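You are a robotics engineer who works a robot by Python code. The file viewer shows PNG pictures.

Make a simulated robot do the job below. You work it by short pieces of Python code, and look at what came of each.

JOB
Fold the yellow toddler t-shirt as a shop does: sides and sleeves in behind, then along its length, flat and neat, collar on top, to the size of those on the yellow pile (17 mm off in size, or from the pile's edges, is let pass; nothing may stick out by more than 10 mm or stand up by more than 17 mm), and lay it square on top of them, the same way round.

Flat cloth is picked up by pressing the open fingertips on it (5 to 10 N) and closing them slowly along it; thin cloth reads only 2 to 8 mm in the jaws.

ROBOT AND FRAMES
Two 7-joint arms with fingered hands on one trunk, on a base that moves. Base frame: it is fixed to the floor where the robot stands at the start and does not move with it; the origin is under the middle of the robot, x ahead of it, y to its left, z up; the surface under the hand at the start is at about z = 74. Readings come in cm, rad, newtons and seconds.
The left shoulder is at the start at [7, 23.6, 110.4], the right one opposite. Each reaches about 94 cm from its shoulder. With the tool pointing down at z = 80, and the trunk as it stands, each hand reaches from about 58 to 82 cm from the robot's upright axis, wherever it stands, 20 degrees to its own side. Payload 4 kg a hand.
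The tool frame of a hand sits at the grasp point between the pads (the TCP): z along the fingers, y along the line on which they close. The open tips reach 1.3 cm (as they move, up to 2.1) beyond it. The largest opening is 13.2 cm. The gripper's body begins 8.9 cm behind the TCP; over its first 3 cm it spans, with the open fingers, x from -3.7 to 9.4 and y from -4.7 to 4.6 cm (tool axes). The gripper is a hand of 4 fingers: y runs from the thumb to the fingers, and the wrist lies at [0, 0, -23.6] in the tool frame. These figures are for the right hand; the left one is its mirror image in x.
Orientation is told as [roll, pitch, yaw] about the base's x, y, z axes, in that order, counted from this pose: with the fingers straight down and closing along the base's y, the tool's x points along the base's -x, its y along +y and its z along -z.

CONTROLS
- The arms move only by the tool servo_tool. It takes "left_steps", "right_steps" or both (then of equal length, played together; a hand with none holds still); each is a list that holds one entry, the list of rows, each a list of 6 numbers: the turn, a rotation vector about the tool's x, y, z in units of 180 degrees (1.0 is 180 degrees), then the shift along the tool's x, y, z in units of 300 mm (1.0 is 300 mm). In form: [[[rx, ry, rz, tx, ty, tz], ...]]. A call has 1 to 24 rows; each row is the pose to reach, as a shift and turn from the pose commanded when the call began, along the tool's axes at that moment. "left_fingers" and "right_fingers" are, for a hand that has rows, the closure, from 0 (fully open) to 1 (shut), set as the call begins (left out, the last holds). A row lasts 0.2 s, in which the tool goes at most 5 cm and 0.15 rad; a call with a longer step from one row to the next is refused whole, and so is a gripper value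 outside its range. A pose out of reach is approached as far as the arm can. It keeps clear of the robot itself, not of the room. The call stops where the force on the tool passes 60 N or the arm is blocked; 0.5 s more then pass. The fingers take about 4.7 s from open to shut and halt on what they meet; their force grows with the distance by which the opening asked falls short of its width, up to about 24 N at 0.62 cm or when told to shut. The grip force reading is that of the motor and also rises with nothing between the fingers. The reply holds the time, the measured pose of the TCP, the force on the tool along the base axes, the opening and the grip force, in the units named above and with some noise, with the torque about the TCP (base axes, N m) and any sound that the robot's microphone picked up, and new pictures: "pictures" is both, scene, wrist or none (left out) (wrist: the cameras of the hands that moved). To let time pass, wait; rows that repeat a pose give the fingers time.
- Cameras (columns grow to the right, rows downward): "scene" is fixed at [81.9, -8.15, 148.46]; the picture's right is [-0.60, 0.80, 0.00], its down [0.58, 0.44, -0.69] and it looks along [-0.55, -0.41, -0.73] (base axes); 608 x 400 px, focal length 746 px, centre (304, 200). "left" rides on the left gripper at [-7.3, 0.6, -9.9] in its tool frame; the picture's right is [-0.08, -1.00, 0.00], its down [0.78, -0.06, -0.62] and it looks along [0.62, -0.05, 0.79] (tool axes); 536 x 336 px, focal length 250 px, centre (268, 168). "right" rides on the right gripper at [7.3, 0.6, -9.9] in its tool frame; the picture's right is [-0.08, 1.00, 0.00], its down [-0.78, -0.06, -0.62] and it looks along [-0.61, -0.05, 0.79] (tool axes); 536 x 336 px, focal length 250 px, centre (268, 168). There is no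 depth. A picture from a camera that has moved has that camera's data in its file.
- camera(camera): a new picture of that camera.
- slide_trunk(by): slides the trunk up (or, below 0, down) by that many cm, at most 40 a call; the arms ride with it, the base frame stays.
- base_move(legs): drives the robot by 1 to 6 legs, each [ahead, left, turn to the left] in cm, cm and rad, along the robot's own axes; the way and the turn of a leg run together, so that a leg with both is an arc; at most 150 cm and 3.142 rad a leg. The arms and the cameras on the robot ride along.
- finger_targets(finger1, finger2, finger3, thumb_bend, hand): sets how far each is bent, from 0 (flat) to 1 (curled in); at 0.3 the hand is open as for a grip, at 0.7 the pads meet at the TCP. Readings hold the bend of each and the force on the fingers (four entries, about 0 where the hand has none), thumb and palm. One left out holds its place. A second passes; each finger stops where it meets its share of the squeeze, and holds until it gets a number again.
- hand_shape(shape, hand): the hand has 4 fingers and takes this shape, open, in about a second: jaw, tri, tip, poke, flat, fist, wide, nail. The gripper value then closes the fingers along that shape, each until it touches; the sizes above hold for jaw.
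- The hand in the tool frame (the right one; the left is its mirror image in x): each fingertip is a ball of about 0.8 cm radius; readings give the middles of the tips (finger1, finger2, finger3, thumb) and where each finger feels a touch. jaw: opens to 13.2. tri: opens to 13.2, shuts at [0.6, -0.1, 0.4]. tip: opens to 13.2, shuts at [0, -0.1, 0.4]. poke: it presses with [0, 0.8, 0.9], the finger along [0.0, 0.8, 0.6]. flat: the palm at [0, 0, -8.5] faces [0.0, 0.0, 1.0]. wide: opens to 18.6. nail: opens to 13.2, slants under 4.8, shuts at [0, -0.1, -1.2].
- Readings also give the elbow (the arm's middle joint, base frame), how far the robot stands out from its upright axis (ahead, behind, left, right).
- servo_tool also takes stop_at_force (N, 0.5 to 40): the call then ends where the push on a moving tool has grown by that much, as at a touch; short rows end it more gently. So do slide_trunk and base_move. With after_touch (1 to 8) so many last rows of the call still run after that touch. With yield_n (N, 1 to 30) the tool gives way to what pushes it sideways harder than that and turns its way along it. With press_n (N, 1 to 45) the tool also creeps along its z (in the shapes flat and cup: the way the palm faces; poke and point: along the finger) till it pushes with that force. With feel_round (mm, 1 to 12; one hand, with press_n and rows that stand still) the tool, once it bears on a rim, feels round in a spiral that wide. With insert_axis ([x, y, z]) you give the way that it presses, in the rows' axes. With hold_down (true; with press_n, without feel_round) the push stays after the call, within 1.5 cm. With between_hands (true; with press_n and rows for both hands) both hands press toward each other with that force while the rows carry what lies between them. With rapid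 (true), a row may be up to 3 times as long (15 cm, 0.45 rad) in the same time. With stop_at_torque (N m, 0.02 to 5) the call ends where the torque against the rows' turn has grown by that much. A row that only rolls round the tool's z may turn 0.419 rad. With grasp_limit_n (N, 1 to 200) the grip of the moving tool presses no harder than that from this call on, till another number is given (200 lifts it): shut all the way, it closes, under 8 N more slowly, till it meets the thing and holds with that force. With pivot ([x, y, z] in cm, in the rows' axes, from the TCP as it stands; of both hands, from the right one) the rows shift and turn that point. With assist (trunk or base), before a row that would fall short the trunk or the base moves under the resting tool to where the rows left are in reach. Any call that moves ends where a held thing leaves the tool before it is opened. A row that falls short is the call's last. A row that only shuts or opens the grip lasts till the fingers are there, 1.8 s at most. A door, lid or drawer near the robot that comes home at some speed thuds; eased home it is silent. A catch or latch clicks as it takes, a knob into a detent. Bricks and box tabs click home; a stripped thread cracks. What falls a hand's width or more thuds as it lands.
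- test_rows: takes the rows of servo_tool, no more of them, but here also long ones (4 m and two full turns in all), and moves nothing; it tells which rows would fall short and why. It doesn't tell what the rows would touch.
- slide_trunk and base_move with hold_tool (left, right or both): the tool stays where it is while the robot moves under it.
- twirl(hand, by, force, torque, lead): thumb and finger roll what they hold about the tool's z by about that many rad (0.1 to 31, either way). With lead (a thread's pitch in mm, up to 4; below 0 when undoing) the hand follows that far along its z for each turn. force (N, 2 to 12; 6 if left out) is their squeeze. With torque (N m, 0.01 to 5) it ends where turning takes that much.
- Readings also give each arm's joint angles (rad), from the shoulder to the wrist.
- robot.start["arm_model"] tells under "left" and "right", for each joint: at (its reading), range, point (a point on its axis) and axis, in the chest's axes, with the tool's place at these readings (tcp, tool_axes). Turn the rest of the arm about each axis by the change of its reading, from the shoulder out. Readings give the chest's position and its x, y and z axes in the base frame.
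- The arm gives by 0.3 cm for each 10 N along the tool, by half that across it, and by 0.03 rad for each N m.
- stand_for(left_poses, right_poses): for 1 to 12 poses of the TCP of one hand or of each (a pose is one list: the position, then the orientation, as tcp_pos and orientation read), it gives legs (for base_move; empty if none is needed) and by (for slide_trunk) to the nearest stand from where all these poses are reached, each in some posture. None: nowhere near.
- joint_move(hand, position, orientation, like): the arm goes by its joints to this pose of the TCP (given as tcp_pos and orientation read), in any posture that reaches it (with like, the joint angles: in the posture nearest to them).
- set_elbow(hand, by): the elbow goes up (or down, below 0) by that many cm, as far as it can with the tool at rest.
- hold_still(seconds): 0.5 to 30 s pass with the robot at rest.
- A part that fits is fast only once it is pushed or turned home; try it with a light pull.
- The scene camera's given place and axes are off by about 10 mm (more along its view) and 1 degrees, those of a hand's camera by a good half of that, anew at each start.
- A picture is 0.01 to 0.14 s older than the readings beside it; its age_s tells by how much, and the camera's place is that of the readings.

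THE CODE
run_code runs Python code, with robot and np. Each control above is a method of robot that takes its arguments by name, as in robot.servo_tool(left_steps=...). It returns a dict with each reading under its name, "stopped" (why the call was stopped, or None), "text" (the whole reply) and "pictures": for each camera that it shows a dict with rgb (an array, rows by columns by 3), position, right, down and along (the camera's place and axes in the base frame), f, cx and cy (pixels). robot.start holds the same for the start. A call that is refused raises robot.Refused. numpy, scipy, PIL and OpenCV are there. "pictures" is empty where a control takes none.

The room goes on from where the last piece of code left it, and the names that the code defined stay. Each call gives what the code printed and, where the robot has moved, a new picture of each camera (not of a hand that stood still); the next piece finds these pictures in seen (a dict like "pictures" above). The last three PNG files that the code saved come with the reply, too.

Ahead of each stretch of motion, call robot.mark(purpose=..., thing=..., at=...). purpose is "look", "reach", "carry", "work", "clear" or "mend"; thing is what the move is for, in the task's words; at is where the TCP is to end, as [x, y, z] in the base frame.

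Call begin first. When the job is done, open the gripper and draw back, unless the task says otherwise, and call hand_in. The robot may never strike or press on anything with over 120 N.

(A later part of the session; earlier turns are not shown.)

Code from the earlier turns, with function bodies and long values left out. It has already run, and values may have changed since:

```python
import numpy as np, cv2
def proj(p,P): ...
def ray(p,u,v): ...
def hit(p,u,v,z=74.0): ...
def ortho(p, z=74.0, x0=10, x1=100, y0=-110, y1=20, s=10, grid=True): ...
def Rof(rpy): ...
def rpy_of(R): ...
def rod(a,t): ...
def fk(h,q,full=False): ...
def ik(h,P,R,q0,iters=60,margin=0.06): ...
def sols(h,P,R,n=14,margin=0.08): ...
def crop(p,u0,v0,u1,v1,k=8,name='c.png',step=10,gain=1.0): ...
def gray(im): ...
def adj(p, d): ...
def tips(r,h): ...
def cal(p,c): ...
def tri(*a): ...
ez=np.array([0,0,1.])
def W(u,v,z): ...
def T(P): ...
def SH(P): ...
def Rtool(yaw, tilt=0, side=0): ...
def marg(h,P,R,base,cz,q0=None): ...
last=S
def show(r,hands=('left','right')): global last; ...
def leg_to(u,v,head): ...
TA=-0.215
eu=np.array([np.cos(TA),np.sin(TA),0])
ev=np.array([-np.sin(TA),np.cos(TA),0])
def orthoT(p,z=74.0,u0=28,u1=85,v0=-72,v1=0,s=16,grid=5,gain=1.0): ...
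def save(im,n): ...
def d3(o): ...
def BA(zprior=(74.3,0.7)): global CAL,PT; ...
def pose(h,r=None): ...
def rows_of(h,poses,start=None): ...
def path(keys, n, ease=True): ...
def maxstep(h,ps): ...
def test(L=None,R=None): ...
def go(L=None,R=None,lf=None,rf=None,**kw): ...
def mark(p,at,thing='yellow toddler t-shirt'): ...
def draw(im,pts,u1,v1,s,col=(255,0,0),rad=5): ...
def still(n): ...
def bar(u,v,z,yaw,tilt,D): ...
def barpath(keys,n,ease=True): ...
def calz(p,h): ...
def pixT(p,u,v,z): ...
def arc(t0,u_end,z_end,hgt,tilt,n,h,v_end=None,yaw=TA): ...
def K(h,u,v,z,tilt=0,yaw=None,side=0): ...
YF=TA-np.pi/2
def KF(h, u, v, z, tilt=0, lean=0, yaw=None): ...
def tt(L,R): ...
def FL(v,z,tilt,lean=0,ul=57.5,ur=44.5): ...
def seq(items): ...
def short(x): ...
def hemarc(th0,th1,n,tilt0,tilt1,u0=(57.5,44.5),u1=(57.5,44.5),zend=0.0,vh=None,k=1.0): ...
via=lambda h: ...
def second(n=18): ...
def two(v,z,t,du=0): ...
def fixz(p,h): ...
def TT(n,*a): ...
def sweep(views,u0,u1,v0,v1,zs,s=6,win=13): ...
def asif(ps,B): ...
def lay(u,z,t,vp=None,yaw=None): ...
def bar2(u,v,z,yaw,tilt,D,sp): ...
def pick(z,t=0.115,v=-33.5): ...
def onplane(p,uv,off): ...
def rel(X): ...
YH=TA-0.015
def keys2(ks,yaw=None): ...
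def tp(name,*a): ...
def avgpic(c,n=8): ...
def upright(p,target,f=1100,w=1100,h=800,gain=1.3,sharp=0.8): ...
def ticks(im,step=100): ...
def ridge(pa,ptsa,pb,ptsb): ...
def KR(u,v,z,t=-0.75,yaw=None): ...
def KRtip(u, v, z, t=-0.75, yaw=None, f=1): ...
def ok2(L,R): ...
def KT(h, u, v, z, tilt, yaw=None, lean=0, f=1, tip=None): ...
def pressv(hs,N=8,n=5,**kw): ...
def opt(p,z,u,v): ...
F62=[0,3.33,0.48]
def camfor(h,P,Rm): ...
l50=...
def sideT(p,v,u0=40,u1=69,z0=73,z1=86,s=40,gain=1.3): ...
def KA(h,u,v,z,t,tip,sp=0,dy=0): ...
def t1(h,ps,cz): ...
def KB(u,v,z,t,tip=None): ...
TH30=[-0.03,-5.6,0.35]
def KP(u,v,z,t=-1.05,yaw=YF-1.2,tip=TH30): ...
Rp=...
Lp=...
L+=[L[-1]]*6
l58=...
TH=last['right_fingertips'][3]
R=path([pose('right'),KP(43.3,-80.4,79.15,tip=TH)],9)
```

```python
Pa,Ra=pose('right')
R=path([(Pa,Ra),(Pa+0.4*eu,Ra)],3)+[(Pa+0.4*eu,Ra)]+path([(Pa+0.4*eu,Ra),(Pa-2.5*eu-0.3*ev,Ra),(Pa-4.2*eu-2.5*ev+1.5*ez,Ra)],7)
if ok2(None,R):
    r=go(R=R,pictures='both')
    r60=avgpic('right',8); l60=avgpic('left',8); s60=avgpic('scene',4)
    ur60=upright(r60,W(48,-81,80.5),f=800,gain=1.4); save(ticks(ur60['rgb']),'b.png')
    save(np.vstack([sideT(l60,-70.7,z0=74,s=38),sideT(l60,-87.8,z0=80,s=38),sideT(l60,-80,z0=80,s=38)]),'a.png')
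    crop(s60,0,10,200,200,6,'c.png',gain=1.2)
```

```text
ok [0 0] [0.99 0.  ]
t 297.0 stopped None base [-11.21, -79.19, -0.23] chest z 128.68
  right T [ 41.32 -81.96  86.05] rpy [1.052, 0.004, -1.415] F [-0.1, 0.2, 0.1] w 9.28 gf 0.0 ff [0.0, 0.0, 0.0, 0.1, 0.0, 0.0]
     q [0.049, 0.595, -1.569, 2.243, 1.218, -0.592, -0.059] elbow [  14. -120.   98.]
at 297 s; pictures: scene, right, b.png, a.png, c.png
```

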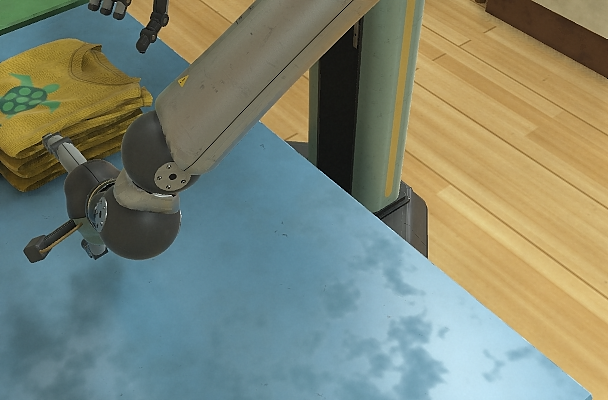

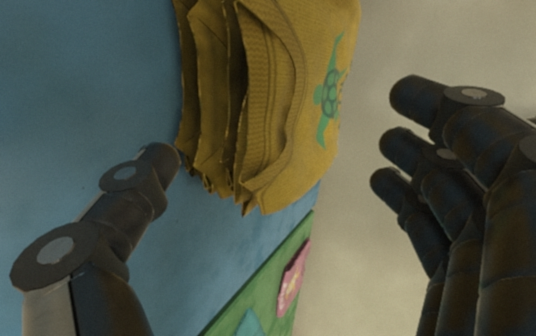

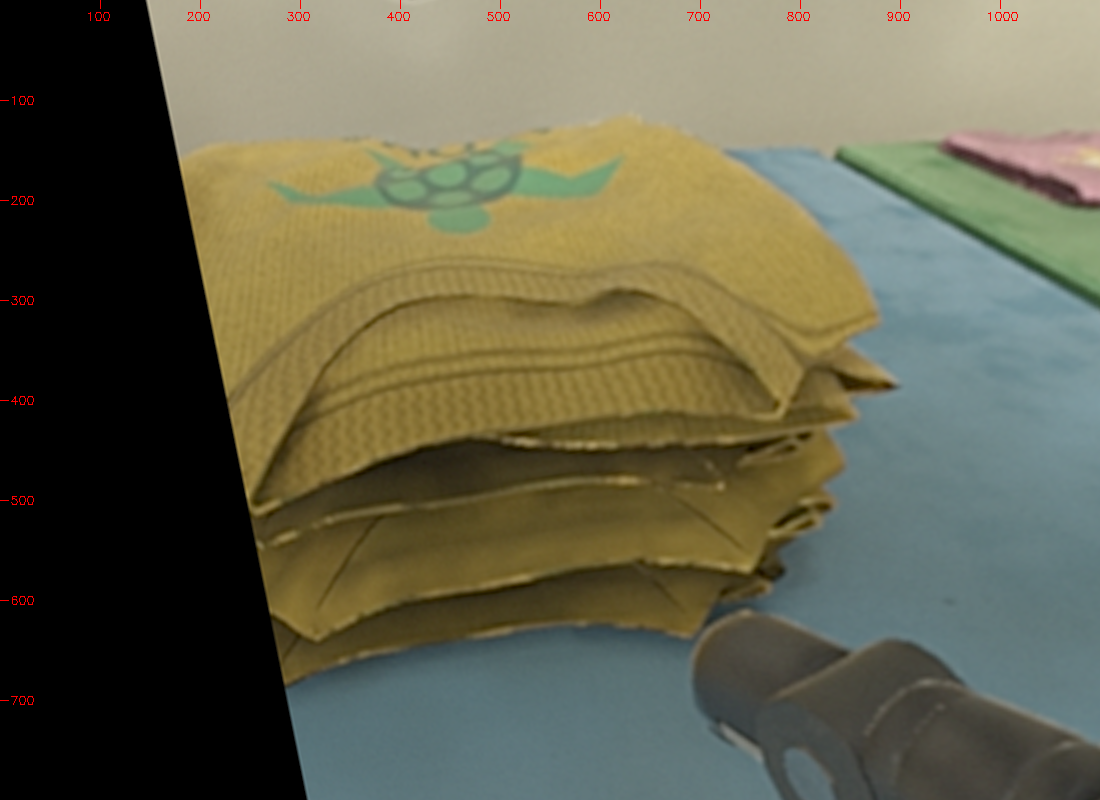

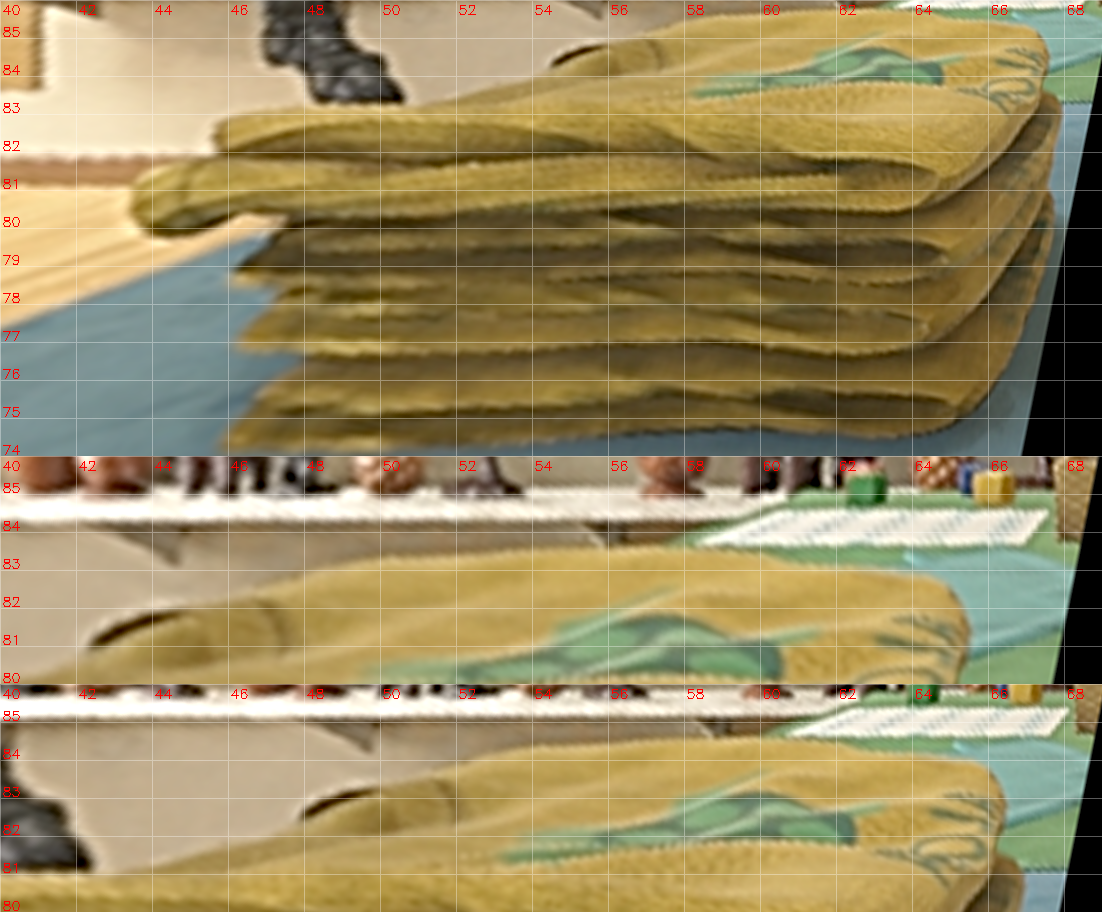

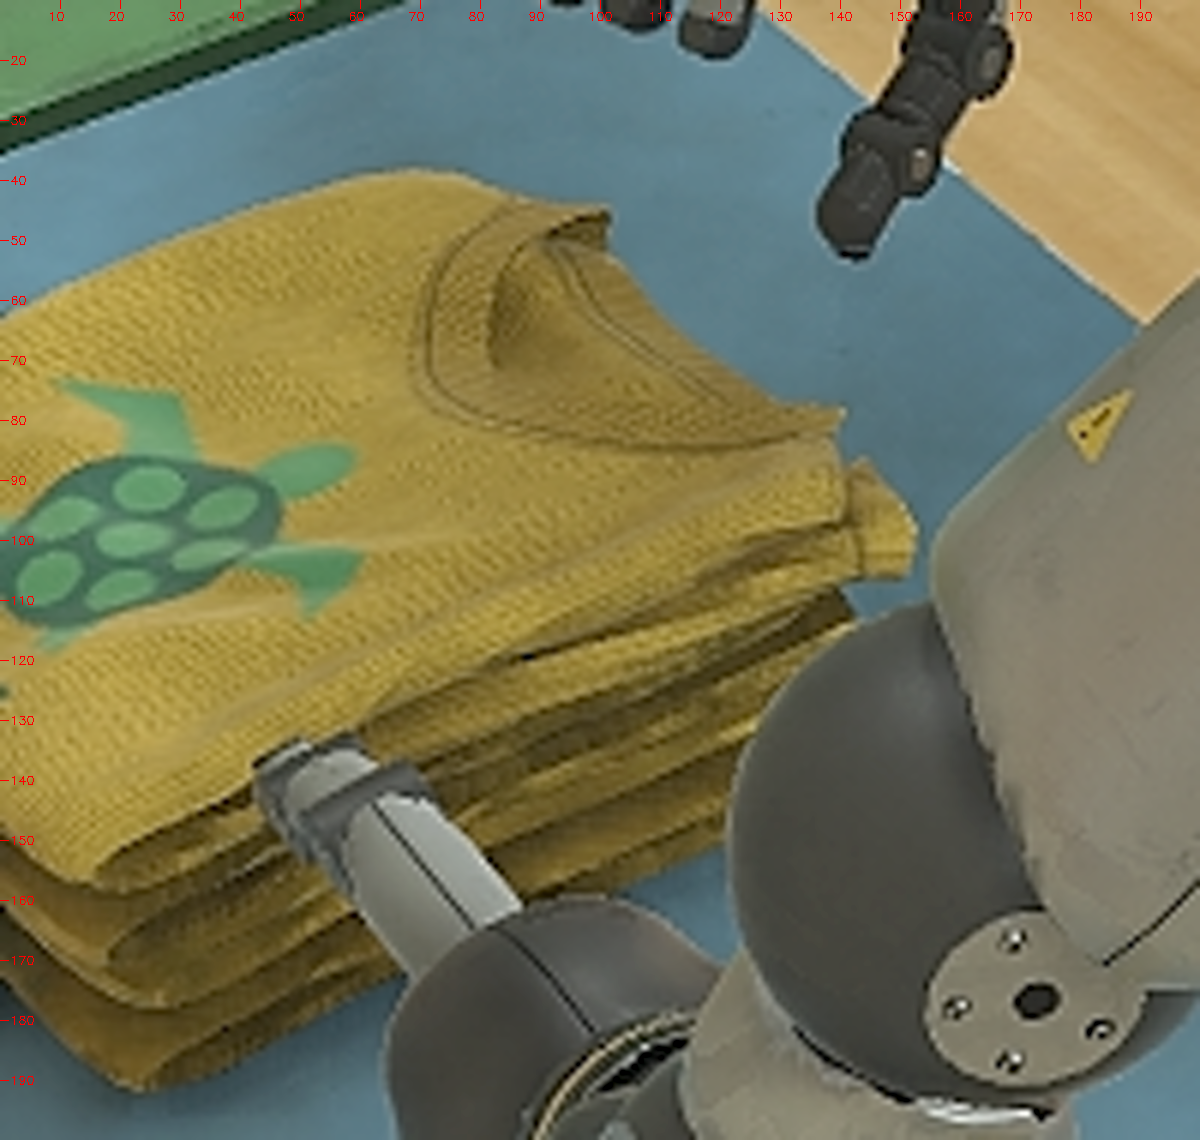

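```python
import inspect
s61=avgpic('scene',4); l61=avgpic('left',4); r61=avgpic('right',4)
from PIL import Image
Image.fromarray(s61['rgb'].astype(np.uint8)).resize((1216,800),Image.LANCZOS).save('s61.png')
Image.fromarray(l61['rgb'].astype(np.uint8)).resize((1072,672),Image.LANCZOS).save('l61.png')
Image.fromarray(r61['rgb'].astype(np.uint8)).resize((1072,672),Image.LANCZOS).save('r61.png')
```

```text
at 297 s; pictures: s61.png, l61.png, r61.png
```

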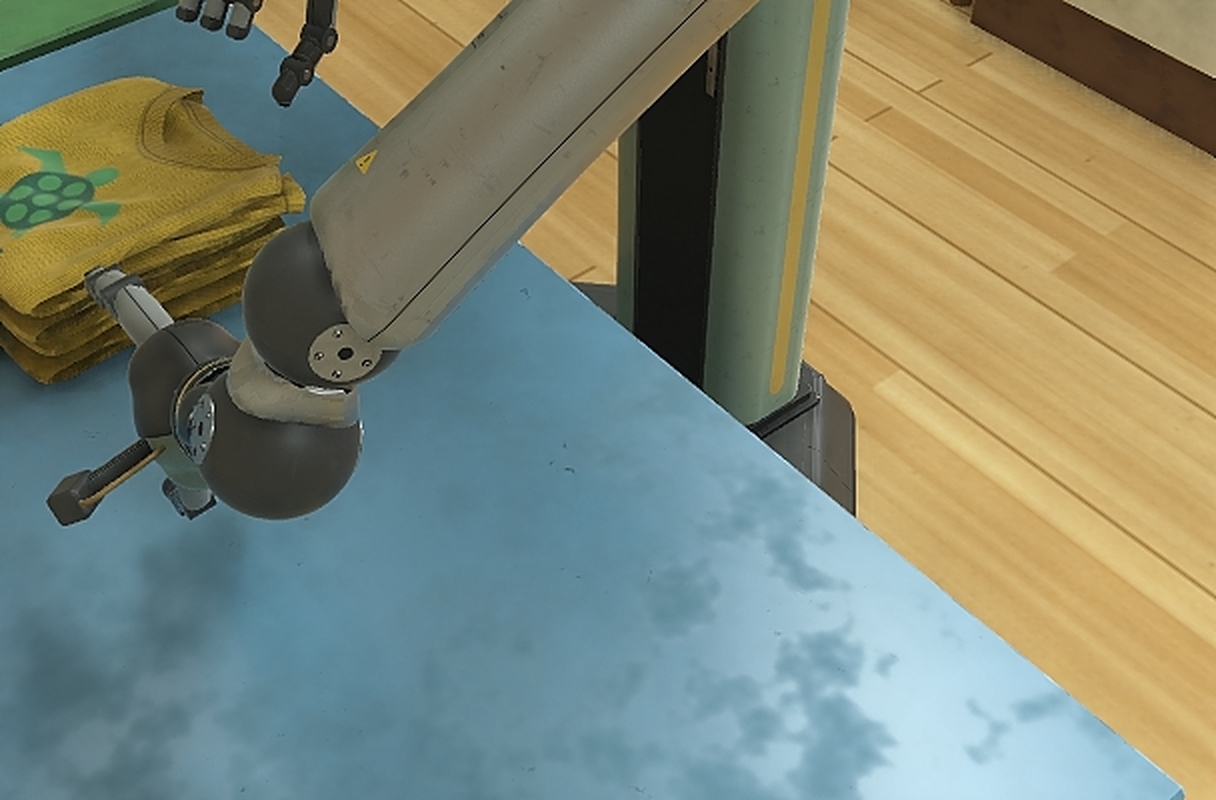

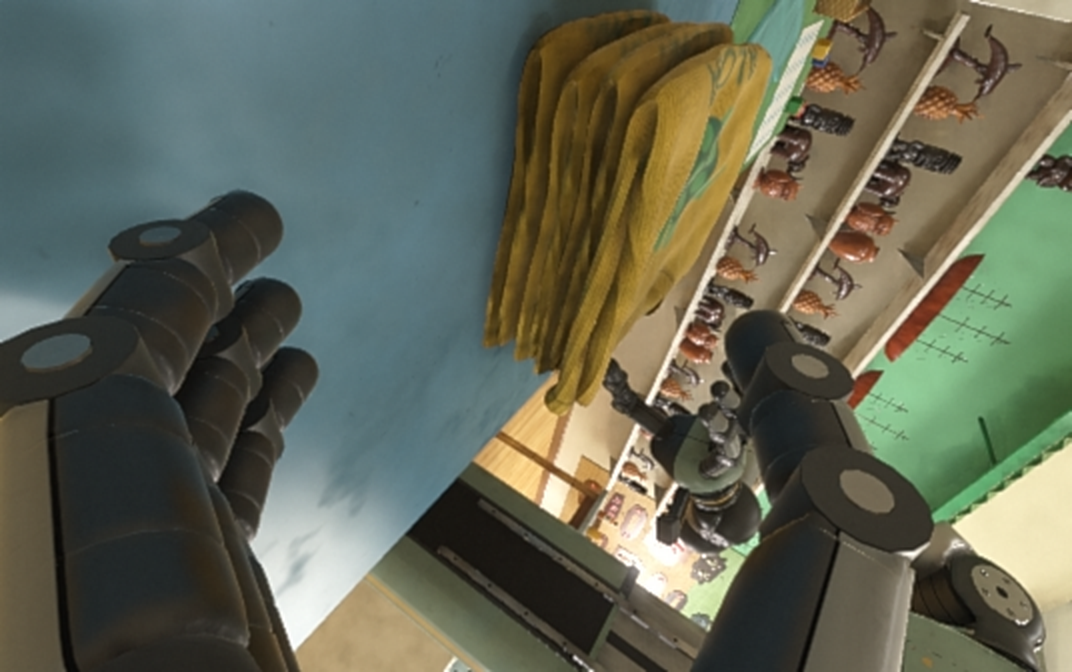

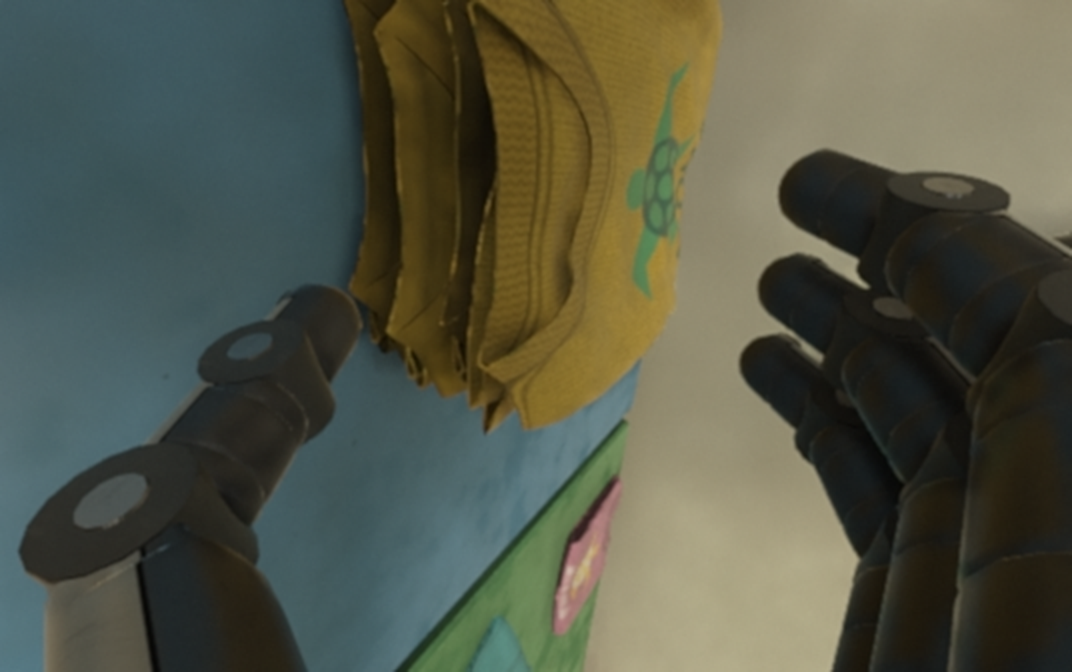

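```python
save(sideT(l61,-70.7,z0=73,z1=86,s=40),'a.png')
save(sideT(l61,-87.8,z0=78,z1=86,s=40),'b.png')
p=upright(r61,W(46,-80,81),f=900,w=1300,h=700); save(p['rgb'],'c.png')
print(T(pose('right')[0]),T(pose('left')[0]))
```

```text
[ 41.318 -81.962  86.05 ] [ 62.149 -57.126  83.73 ]
at 297 s; pictures: a.png, b.png, c.png
```

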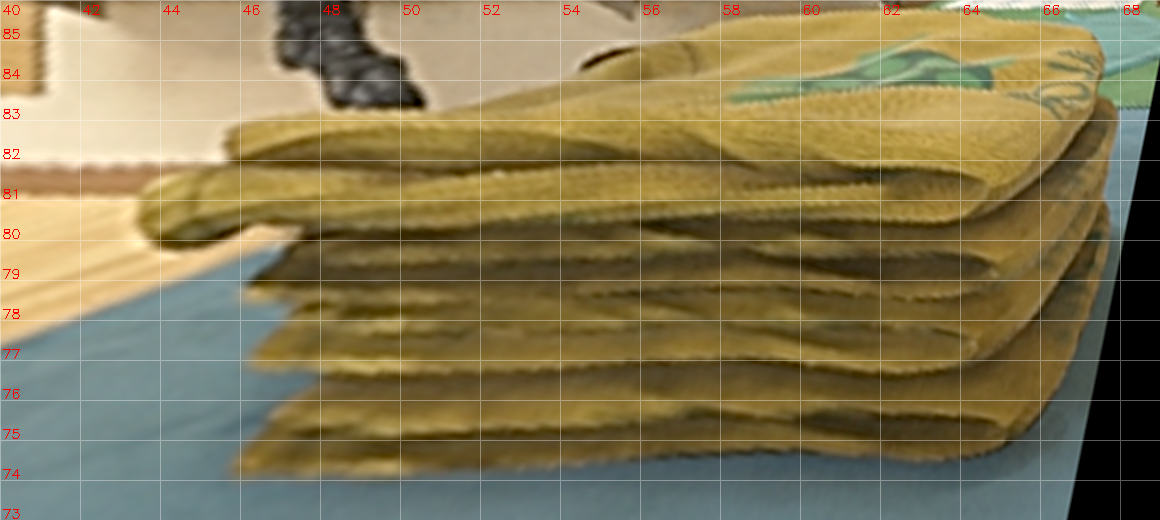

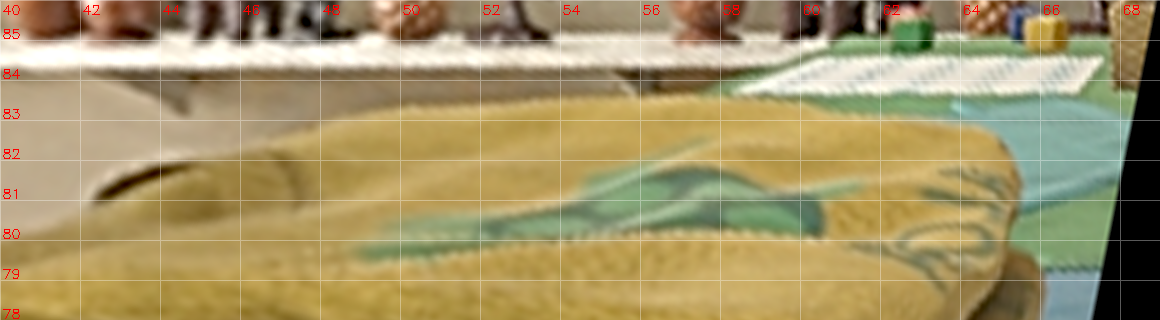

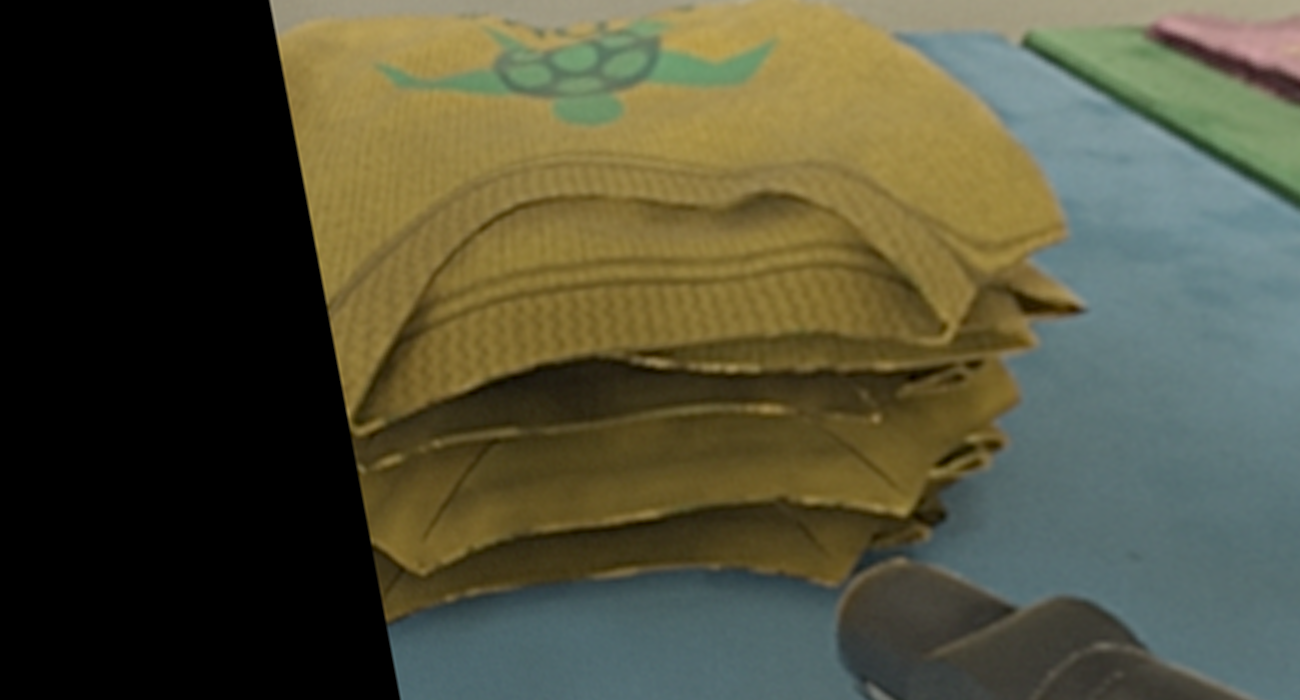

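```python
print(F62, TH30)
k0=pose('right')
k1=KP(41,-86,87,-0.75,YF-0.8)
k2=KT('right',50.5,-88.0,88.5,-0.3,yaw=YF-0.25,tip=F62)
k3=KT('right',50.5,-88.0,86.5,-0.25,tip=F62)
for k in (k0,k1,k2,k3): print(T(k[0]).round(1))
Rr=path([k0,k1,k2,k3],16)
print(ok2(None,Rr))
for P,Rm in Rr:
    print(T(P).round(1),'thumb30',T(P+Rm@np.array(TH30)).round(1),'f62',T(P+Rm@np.array(F62)).round(1))
```

```text
[0, 3.33, 0.48] [-0.03, -5.6, 0.35]
[ 41.3 -82.   86. ]
[ 43.7 -83.3  91.4]
[ 49.7 -91.2  88.3]
[ 50.5 -91.3  86.4]
ok [0 0] [2.05 0.11]
True
[ 41.6 -82.   87.1] thumb30 [ 39.1 -83.1  82.2] f62 [ 43.5 -81.1  89.7]
[ 41.9 -82.   88.3] thumb30 [ 39.3 -83.4  83.5] f62 [ 43.9 -81.   90.7]
[ 42.2 -82.2  89.4] thumb30 [ 39.6 -83.9  84.8] f62 [ 44.3 -80.9  91.8]
[ 42.7 -82.5  90.4] thumb30 [ 40.  -84.6  85.9] f62 [ 44.7 -81.   92.6]
[ 43.2 -82.9  91.1] thumb30 [ 40.5 -85.3  86.9] f62 [ 45.3 -81.2  93.2]
[ 43.8 -83.4  91.4] thumb30 [ 41.1 -86.1  87.3] f62 [ 45.8 -81.4  93.3]
[ 44.6 -84.3  91.2] thumb30 [ 42.  -87.5  87.5] f62 [ 46.5 -82.   92.9]
[ 45.6 -85.7  90.9] thumb30 [ 43.2 -89.3  87.4] f62 [ 47.4 -83.2  92.4]
[ 46.7 -87.3  90.4] thumb30 [ 44.5 -91.4  87.2] f62 [ 48.3 -84.6  91.7]
[ 47.8 -89.   89.8] thumb30 [ 45.8 -93.4  87. ] f62 [ 49.2 -86.1  90.9]
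[ 48.7 -90.3  89.2] thumb30 [ 47.  -95.   86.7] f62 [ 49.9 -87.2  90. ]
[ 49.4 -91.   88.6] thumb30 [ 47.9 -96.   86.4] f62 [ 50.3 -87.9  89.3]
[ 49.8 -91.3  88.1] thumb30 [ 48.7 -96.4  86.1] f62 [ 50.5 -88.   88.6]
[ 50.1 -91.3  87.5] thumb30 [ 49.4 -96.6  85.6] f62 [ 50.6 -88.   88. ]
[ 50.3 -91.4  86.9] thumb30 [ 50.  -96.7  85.2] f62 [ 50.5 -88.   87.4]
[ 50.5 -91.3  86.4] thumb30 [ 50.5 -96.7  84.7] f62 [ 50.5 -88.   86.8]
at 297 s; pictures: scene
```

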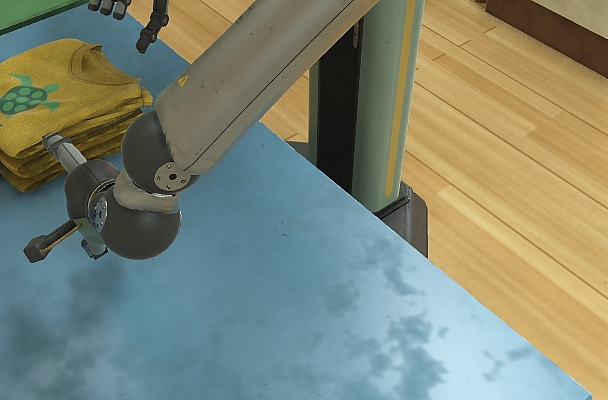

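```python
k2=KT('right',50.8,-88.0,88.5,-0.3,yaw=YF-0.25,tip=F62)
k3=KT('right',51.3,-87.9,87.0,-0.25,tip=F62)
Rr=path([k0,k1,k2,k3],14)
assert ok2(None,Rr)
mark('reach',k3[0],thing='right rim of the folded yellow t-shirt')
r=go(R=Rr,rf=0.62)
r62=avgpic('right',5); l62=avgpic('left',4)
save(orthoT(r62,82.6,38,72,-96,-64,s=26,grid=2,gain=1.2),'a.png')
print([T(t).round(1) for t in tips(r,'right')])
```

```text
ok [0 0] [2.37 0.12]
t 300.6 stopped None base [-11.21, -79.19, -0.23] chest z 128.67
  right T [ 51.34 -91.26  87.01] rpy [0.246, 0.0, -0.216] F [0.4, -0.1, 0.2] w 4.99 gf 0.1 ff [0.1, 0.0, 0.1, 0.0, 0.0, 0.0]
     q [1.265, 0.726, -1.536, 1.939, -1.262, -0.178, 1.133] elbow [  39. -124.  120.]
[array([ 49. , -87.8,  87.4]), array([ 51.4, -87.9,  87.3]), array([ 53.7, -87.9,  87.3]), array([ 51.4, -94.5,  86. ])]
at 301 s; pictures: scene, right, a.png
```

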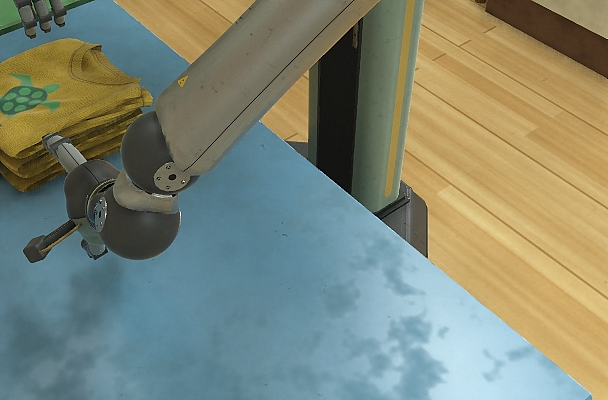

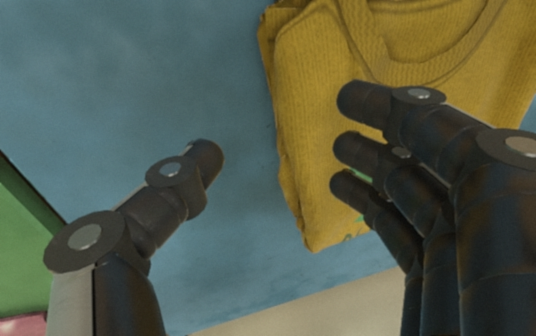

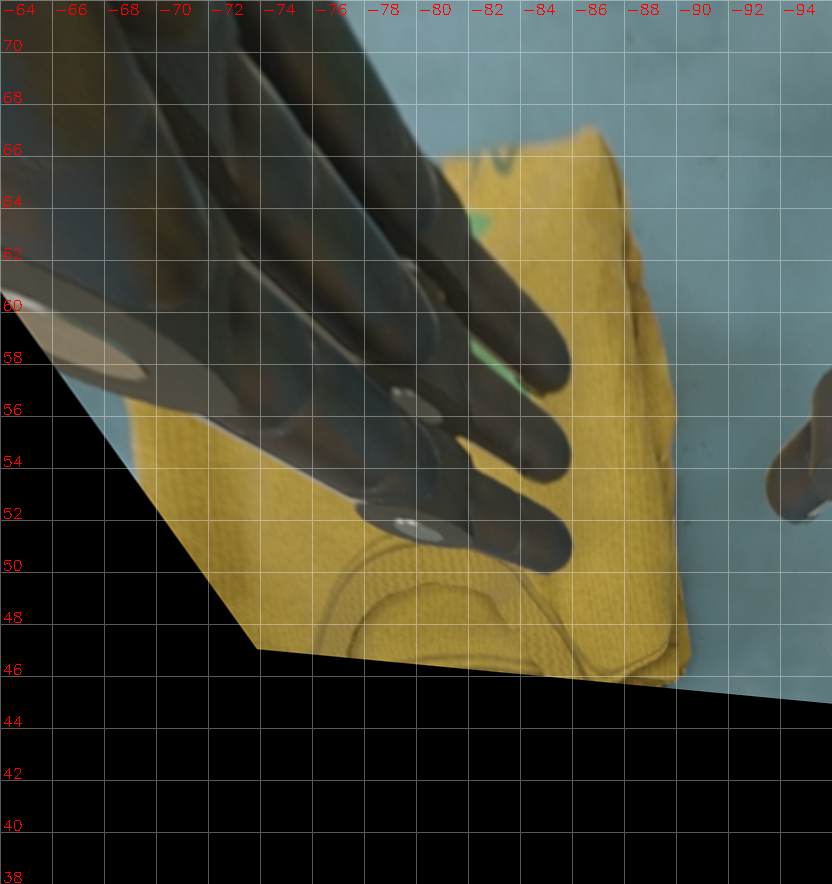

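```python
def pat(u,v,first=False):
    tgt=KT('right',u,v,82.4,-0.25,tip=F62)
    mark('work',tgt[0],thing='right rim of the folded yellow t-shirt')
    if first:
        Rr=path([pose('right'),tgt],5)
    else:
        P,Rm=pose('right')
        up=(P+np.array([0,0,3.0]),Rm)
        ov=KT('right',u,v,85.2,-0.25,tip=F62)
        mid=((up[0]+ov[0])/2+np.array([0,0,0.8]),ov[1])
        Rr=path([(P,Rm),up,mid,ov,tgt],11)
    assert ok2(None,Rr)
    r=go(R=Rr,rf=0.62)
    return pressv(['right'],11,8)
r=pat(51.3,-87.9,True)
r=pat(57.9,-87.3)
P,Rm=pose('right')
```

```text
ok [0 0] [1.11 0.  ]
t 301.9 stopped None base [-11.21, -79.19, -0.23] chest z 128.75
  right T [ 51.28 -91.3   82.36] rpy [0.248, 0.0, -0.218] F [0.4, -0.4, 2.4] w 4.99 gf 0.1 ff [0.0, 0.0, 0.1, 0.0, 0.1, 0.0]
     q [1.197, 0.71, -1.592, 1.861, -1.162, -0.23, 1.045] elbow [  39. -124.  118.]
t 303.8 stopped None base [-11.21, -79.19, -0.23] chest z 128.74
  right T [ 51.32 -91.27  82.08] rpy [0.26, -0.007, -0.213] F [-1.9, -0.9, 11.9] w 4.99 gf 0.0 ff [0.0, 0.1, 0.0, 0.1, 0.1, 0.0]
     q [1.189, 0.717, -1.59, 1.857, -1.143, -0.232, 1.021] elbow [  39. -124.  118.]
   tips right [array([ 49.1, -87.9,  82.1]), array([ 51.3, -87.9,  82.1]), array([ 53.7, -87.9,  82.1]), array([ 51.4, -94.5,  80.7])]
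ok [0 0] [1.71 0.  ]
t 306.5 stopped None base [-11.21, -79.19, -0.23] chest z 128.75
  right T [ 57.91 -90.65  82.19] rpy [0.25, 0.0, -0.214] F [0.9, -0.6, 7.5] w 5.07 gf 0.2 ff [0.0, 0.1, 0.0, 0.0, 0.0, 0.0]
     q [1.227, 0.597, -1.566, 1.595, -1.176, -0.141, 0.911] elbow [  41. -121.  118.]
t 308.2 stopped None base [-11.21, -79.19, -0.23] chest z 128.74
  right T [ 57.95 -90.64  82.15] rpy [0.256, -0.003, -0.213] F [-0.5, -0.6, 11.1] w 4.99 gf 0.0 ff [0.0, 0.1, 0.1, 0.0, 0.0, 0.0]
     q [1.223, 0.6, -1.564, 1.595, -1.169, -0.14, 0.902] elbow [  41. -121.  118.]
   tips right [array([ 55.6, -87.3,  82.3]), array([ 58. , -87.3,  82.2]), array([ 60.2, -87.4,  82.2]), array([ 58. , -93.9,  80.8])]
at 308 s; pictures: scene, right
```

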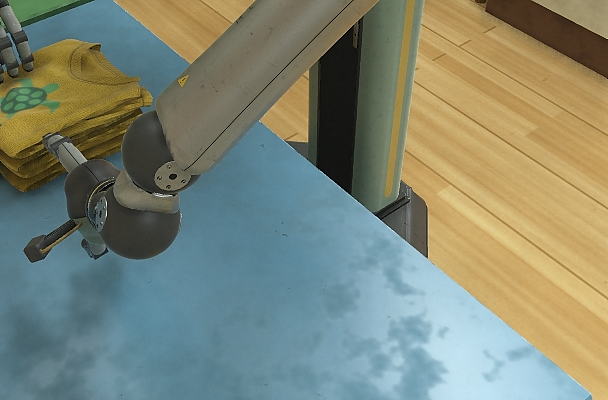

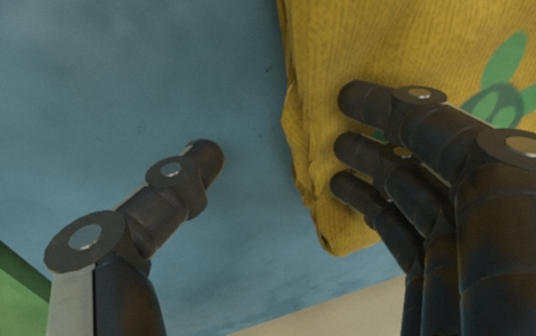

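```python
print(YH,YF,TA)
P,Rm=pose('right')
up=(P+np.array([0,0,3.5]),Rm)
kv=KF('right',49,-91.5,95,-0.2,0.1)
R1=path([(P,Rm),up],3,ease=False)
print(ok2(None,R1+path([up,(up[0]+W(-2,-0.3,3.5)-W(0,0,0),Rm),kv],9)))
mark('clear',kv[0])
go(R=R1)
Rr=path([pose('right'),(up[0]+W(-2,-0.3,3.5)-W(0,0,0),Rm),kv],10)
assert ok2(None,Rr)
r=go(R=Rr,rf=0.2)
r63=avgpic('right',6); l63=avgpic('left',6); s63=avgpic('scene',6)
save(orthoT(r63,82.4,38,72,-96,-64,s=26,grid=2,gain=1.2),'a.png')
save(np.vstack([sideT(l63,-70.7,z0=73,z1=86,s=40),sideT(l63,-87.5,z0=78,z1=86,s=40)]),'b.png')
```

```text
-0.22999999999999998 -1.7857963267948966 -0.215
ok [0 0] [1.75 0.02]
True
t 309.3 stopped None base [-11.21, -79.19, -0.23] chest z 128.74
  right T [ 57.86 -90.66  85.21] rpy [0.243, 0.004, -0.215] F [0.4, -0.2, 0.4] w 4.99 gf 0.0 ff [0.1, 0.1, 0.1, 0.0, 0.0, 0.0]
     q [1.269, 0.609, -1.534, 1.648, -1.244, -0.122, 0.965] elbow [  41. -121.  120.]
ok [0 0] [1.61 0.02]
t 311.8 stopped None base [-11.21, -79.19, -0.23] chest z 128.71
  right T [ 49.03 -91.52  95.37] rpy [0.196, -0.101, -0.217] F [0.2, 0.1, 0.2] w 10.53 gf 0.1 ff [0.0, 0.1, 0.0, 0.0, 0.0, 0.0]
     q [1.593, 0.749, -1.691, 2.217, -1.269, -0.127, 1.422] elbow [  40. -125.  129.]
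at 312 s; pictures: scene, right, a.png, b.png
```

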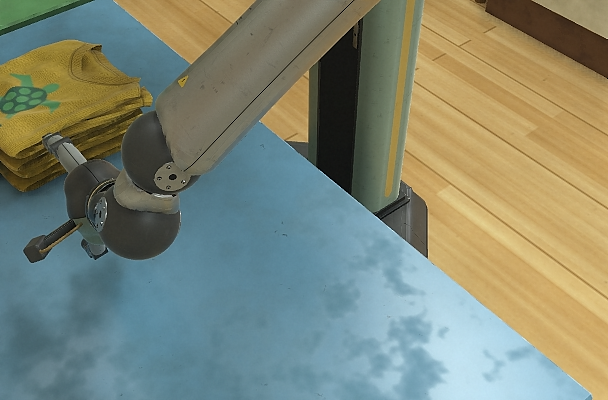

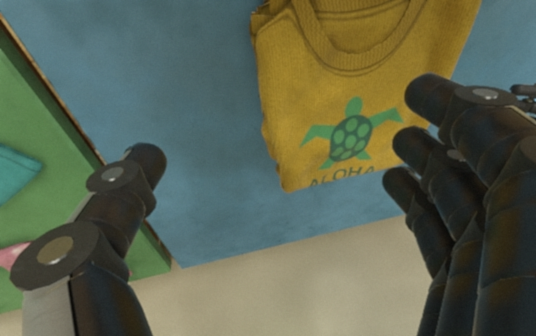

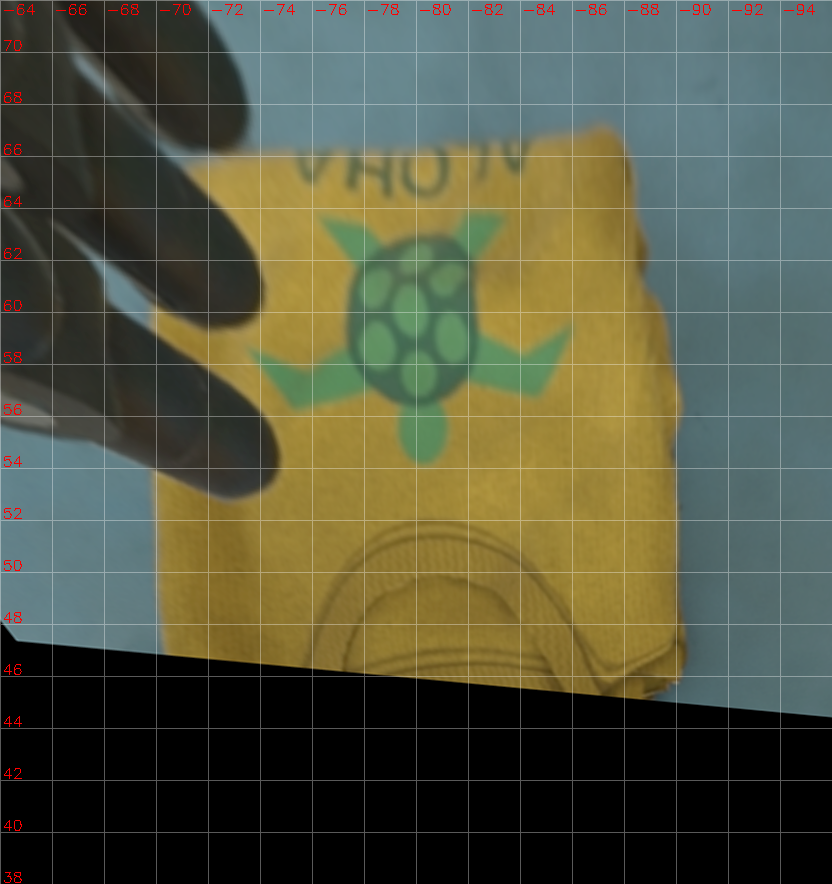

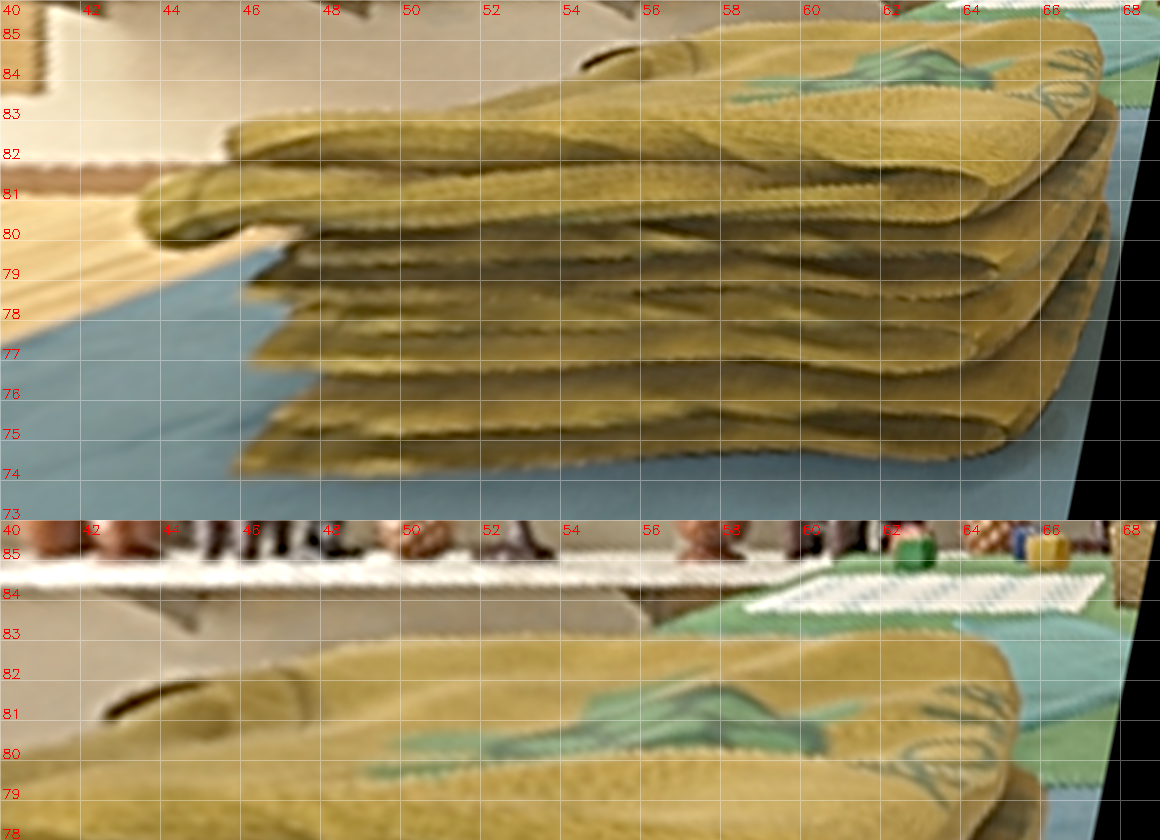

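```python
k0=pose('left')
kv=KF('left',46,-66,97,0.3,0.1)
km=KF('left',57,-58,91,0.75,-0.03)
Ll=path([k0,km,kv],14)
print(ok2(Ll,None))
for P,Rm in Ll[::2]:
    print(T(P).round(1),[T(P+Rm@np.array(t)).round(1) for t in last['left_fingertips']][1::2])
# where would the packet fall in the camera?
def campred(h,k):
    P,Rm=k; s=-1 if h=='left' else 1
    pos=P+Rm@np.array([7.3*s,0.6,-9.9])
    if h=='left': rr,dd,aa=[-0.08,-1,0],[0.78,-0.06,-0.62],[0.62,-0.05,0.79]
    else: rr,dd,aa=[-0.08,1,0],[-0.78,-0.06,-0.62],[-0.61,-0.05,0.79]
    return dict(position=pos,right=Rm@np.array(rr),down=Rm@np.array(dd),along=Rm@np.array(aa),f=250,cx=268,cy=168)
for kk in (kv,KF('left',43,-66,96,0.25,0.0),K('left',54,-68,96,0,YH),K('left',50,-66,96,0,YH)):
    c=campred('left',kk); print(T(c['position']).round(1))
    print(proj(c,np.array([W(43,-70,81),W(44,-90,81),W(66,-70,82),W(66,-89,82)]))[0].round())
```

```text
ok [1.95 0.06] [0 0]
True
[ 61.5 -57.2  84.9] [array([ 61. , -53.9,  79.4]), array([ 61.9, -61.3,  90.1])]
[ 59.8 -57.4  87.5] [array([ 59.4, -53.7,  82.3]), array([ 60.1, -61.9,  92.3])]
[ 57.6 -57.9  90.1] [array([ 57.4, -53.7,  85.4]), array([ 57.7, -62.9,  94.5])]
[ 54.9 -58.8  92.3] [array([ 54.8, -54. ,  88.1]), array([ 54.9, -64.3,  96. ])]
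[ 52.1 -60.6  94.2] [array([ 52.1, -55.3,  90.6]), array([ 52. , -66.5,  97.3])]
[ 49.3 -62.8  95.6] [array([ 49.5, -57.2,  92.6]), array([ 49.2, -69. ,  98. ])]
[ 47.  -65.   96.4] [array([ 47.1, -59.2,  93.9]), array([ 46.8, -71.4,  98.2])]
[ 52.3 -62.5 106.6]
[[ 259.  108.]
 [ 406.   91.]
 [ 275. -275.]
 [ 504. -185.]]
[ 50.3 -63.  105.1]
[[ 271.   67.]
 [ 440.   59.]
 [ 331. -556.]
 [ 639. -349.]]
[ 53.5 -60.7 105.6]
[[156.  83.]
 [191. 216.]
 [388. 100.]
 [341. 223.]]
[ 49.5 -58.7 105.6]
[[199. 104.]
 [219. 226.]
 [418. 121.]
 [363. 233.]]
at 312 s; pictures: scene
```

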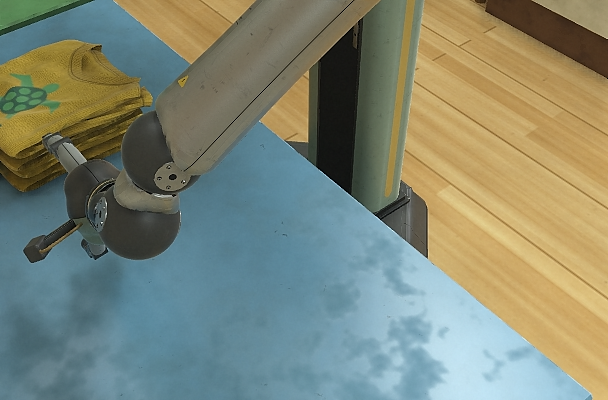

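```python
for a in [(52,-68,98,0.15,-0.15),(52,-68,98,0.25,0.2),(55,-68,98,0.3,0.25),(52,-68,99,0.35,0.3),(50,-69,98,0.25,0.3)]:
    kk=KF('left',*a); c=campred('left',kk); print(a,T(c['position']).round(1))
    print(proj(c,np.array([W(43,-70,81),W(44,-90,81),W(66,-70,82),W(66,-89,82)]))[0].round().tolist())
    print(ok2(path([pose('left'),KF('left',58,-58,91,0.75,0.0),kk],14),None))
for a in [(52,-68,97,0,YH),(52,-68,97,0,YH-0.5)]:
    kk=K('left',*a); c=campred('left',kk); print(a,T(c['position']).round(1))
    print(proj(c,np.array([W(43,-70,81),W(44,-90,81),W(66,-70,82),W(66,-89,82)]))[0].round().tolist())
    print(ok2(path([pose('left'),KF('left',58,-58,91,0.65,0.0,YF+0.4),kk],18),None))
```

```text
(52, -68, 98, 0.15, -0.15) [ 60.7 -65.9 106.1]
[[258.0, 114.0], [409.0, 108.0], [293.0, -243.0], [578.0, -172.0]]
ok [1.87 0.08] [0 0]
True
(52, -68, 98, 0.25, 0.2) [ 57.3 -65.  108.4]
[[247.0, 167.0], [385.0, 148.0], [247.0, -83.0], [438.0, -54.0]]
ok [1.75 0.07] [0 0]
True
(55, -68, 98, 0.3, 0.25) [ 59.8 -64.5 108.4]
[[243.0, 196.0], [374.0, 169.0], [236.0, -24.0], [408.0, -8.0]]
ok [1.69 0.07] [0 0]
True
(52, -68, 99, 0.35, 0.3) [ 56.3 -64.  109.5]
[[236.0, 180.0], [365.0, 151.0], [220.0, -49.0], [387.0, -29.0]]
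ok [1.84 0.07] [0 0]
True
(50, -69, 98, 0.25, 0.3) [ 54.2 -66.  108.8]
[[240.0, 168.0], [383.0, 148.0], [232.0, -83.0], [419.0, -55.0]]
ok [1.92 0.07] [0 0]
True
(52, -68, 97, 0, -0.22999999999999998) [ 51.5 -60.7 106.6]
[[179.0, 80.0], [206.0, 212.0], [403.0, 98.0], [352.0, 218.0]]
ok [1.55 0.12] [0 0]
True
(52, -68, 97, 0, -0.73) [ 55.1 -61.4 106.6]
[[203.0, 117.0], [281.0, 220.0], [427.0, 19.0], [436.0, 174.0]]
ok [1.37 0.1 ] [0 0]
True
at 312 s; pictures: scene
```

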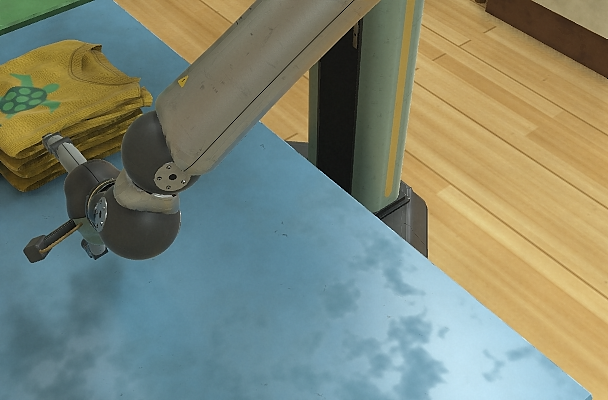

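```python
kk=K('left',52,-70,96.5,0,YH)
Ll=path([pose('left'),KF('left',58,-58.5,91.5,0.65,0.0,YF+0.4),kk],18)
assert ok2(Ll,None)
print(min(T(P+Rm@np.array(t))[2] for P,Rm in Ll[4:] for t in last['left_fingertips']))
mark('clear',kk[0])
r=go(L=Ll,lf=0.0)
l64=avgpic('left',8); s64=avgpic('scene',8); r64=avgpic('right',6)
save(orthoT(l64,82.2,38,72,-96,-64,s=26,grid=2,gain=1.2),'a.png')
save(orthoT(s64,82.2,38,72,-96,-64,s=26,grid=2,gain=1.2),'b.png')
```

```text
ok [1.65 0.12] [0 0]
85.9097404518812
t 316.4 stopped None base [-11.21, -79.19, -0.23] chest z 128.69
  left T [ 51.98 -69.93  96.1 ] rpy [-0.002, 0.002, 1.339] F [0.4, 0.0, 0.3] w 13.18 gf 0.1 ff [0.0, 0.0, 0.1, 0.0, 0.1, 0.1]
     q [1.871, 0.463, -1.983, 2.007, -1.208, 0.126, -0.061] elbow [ 45. -44. 137.]
at 316 s; pictures: scene, left, a.png, b.png
```

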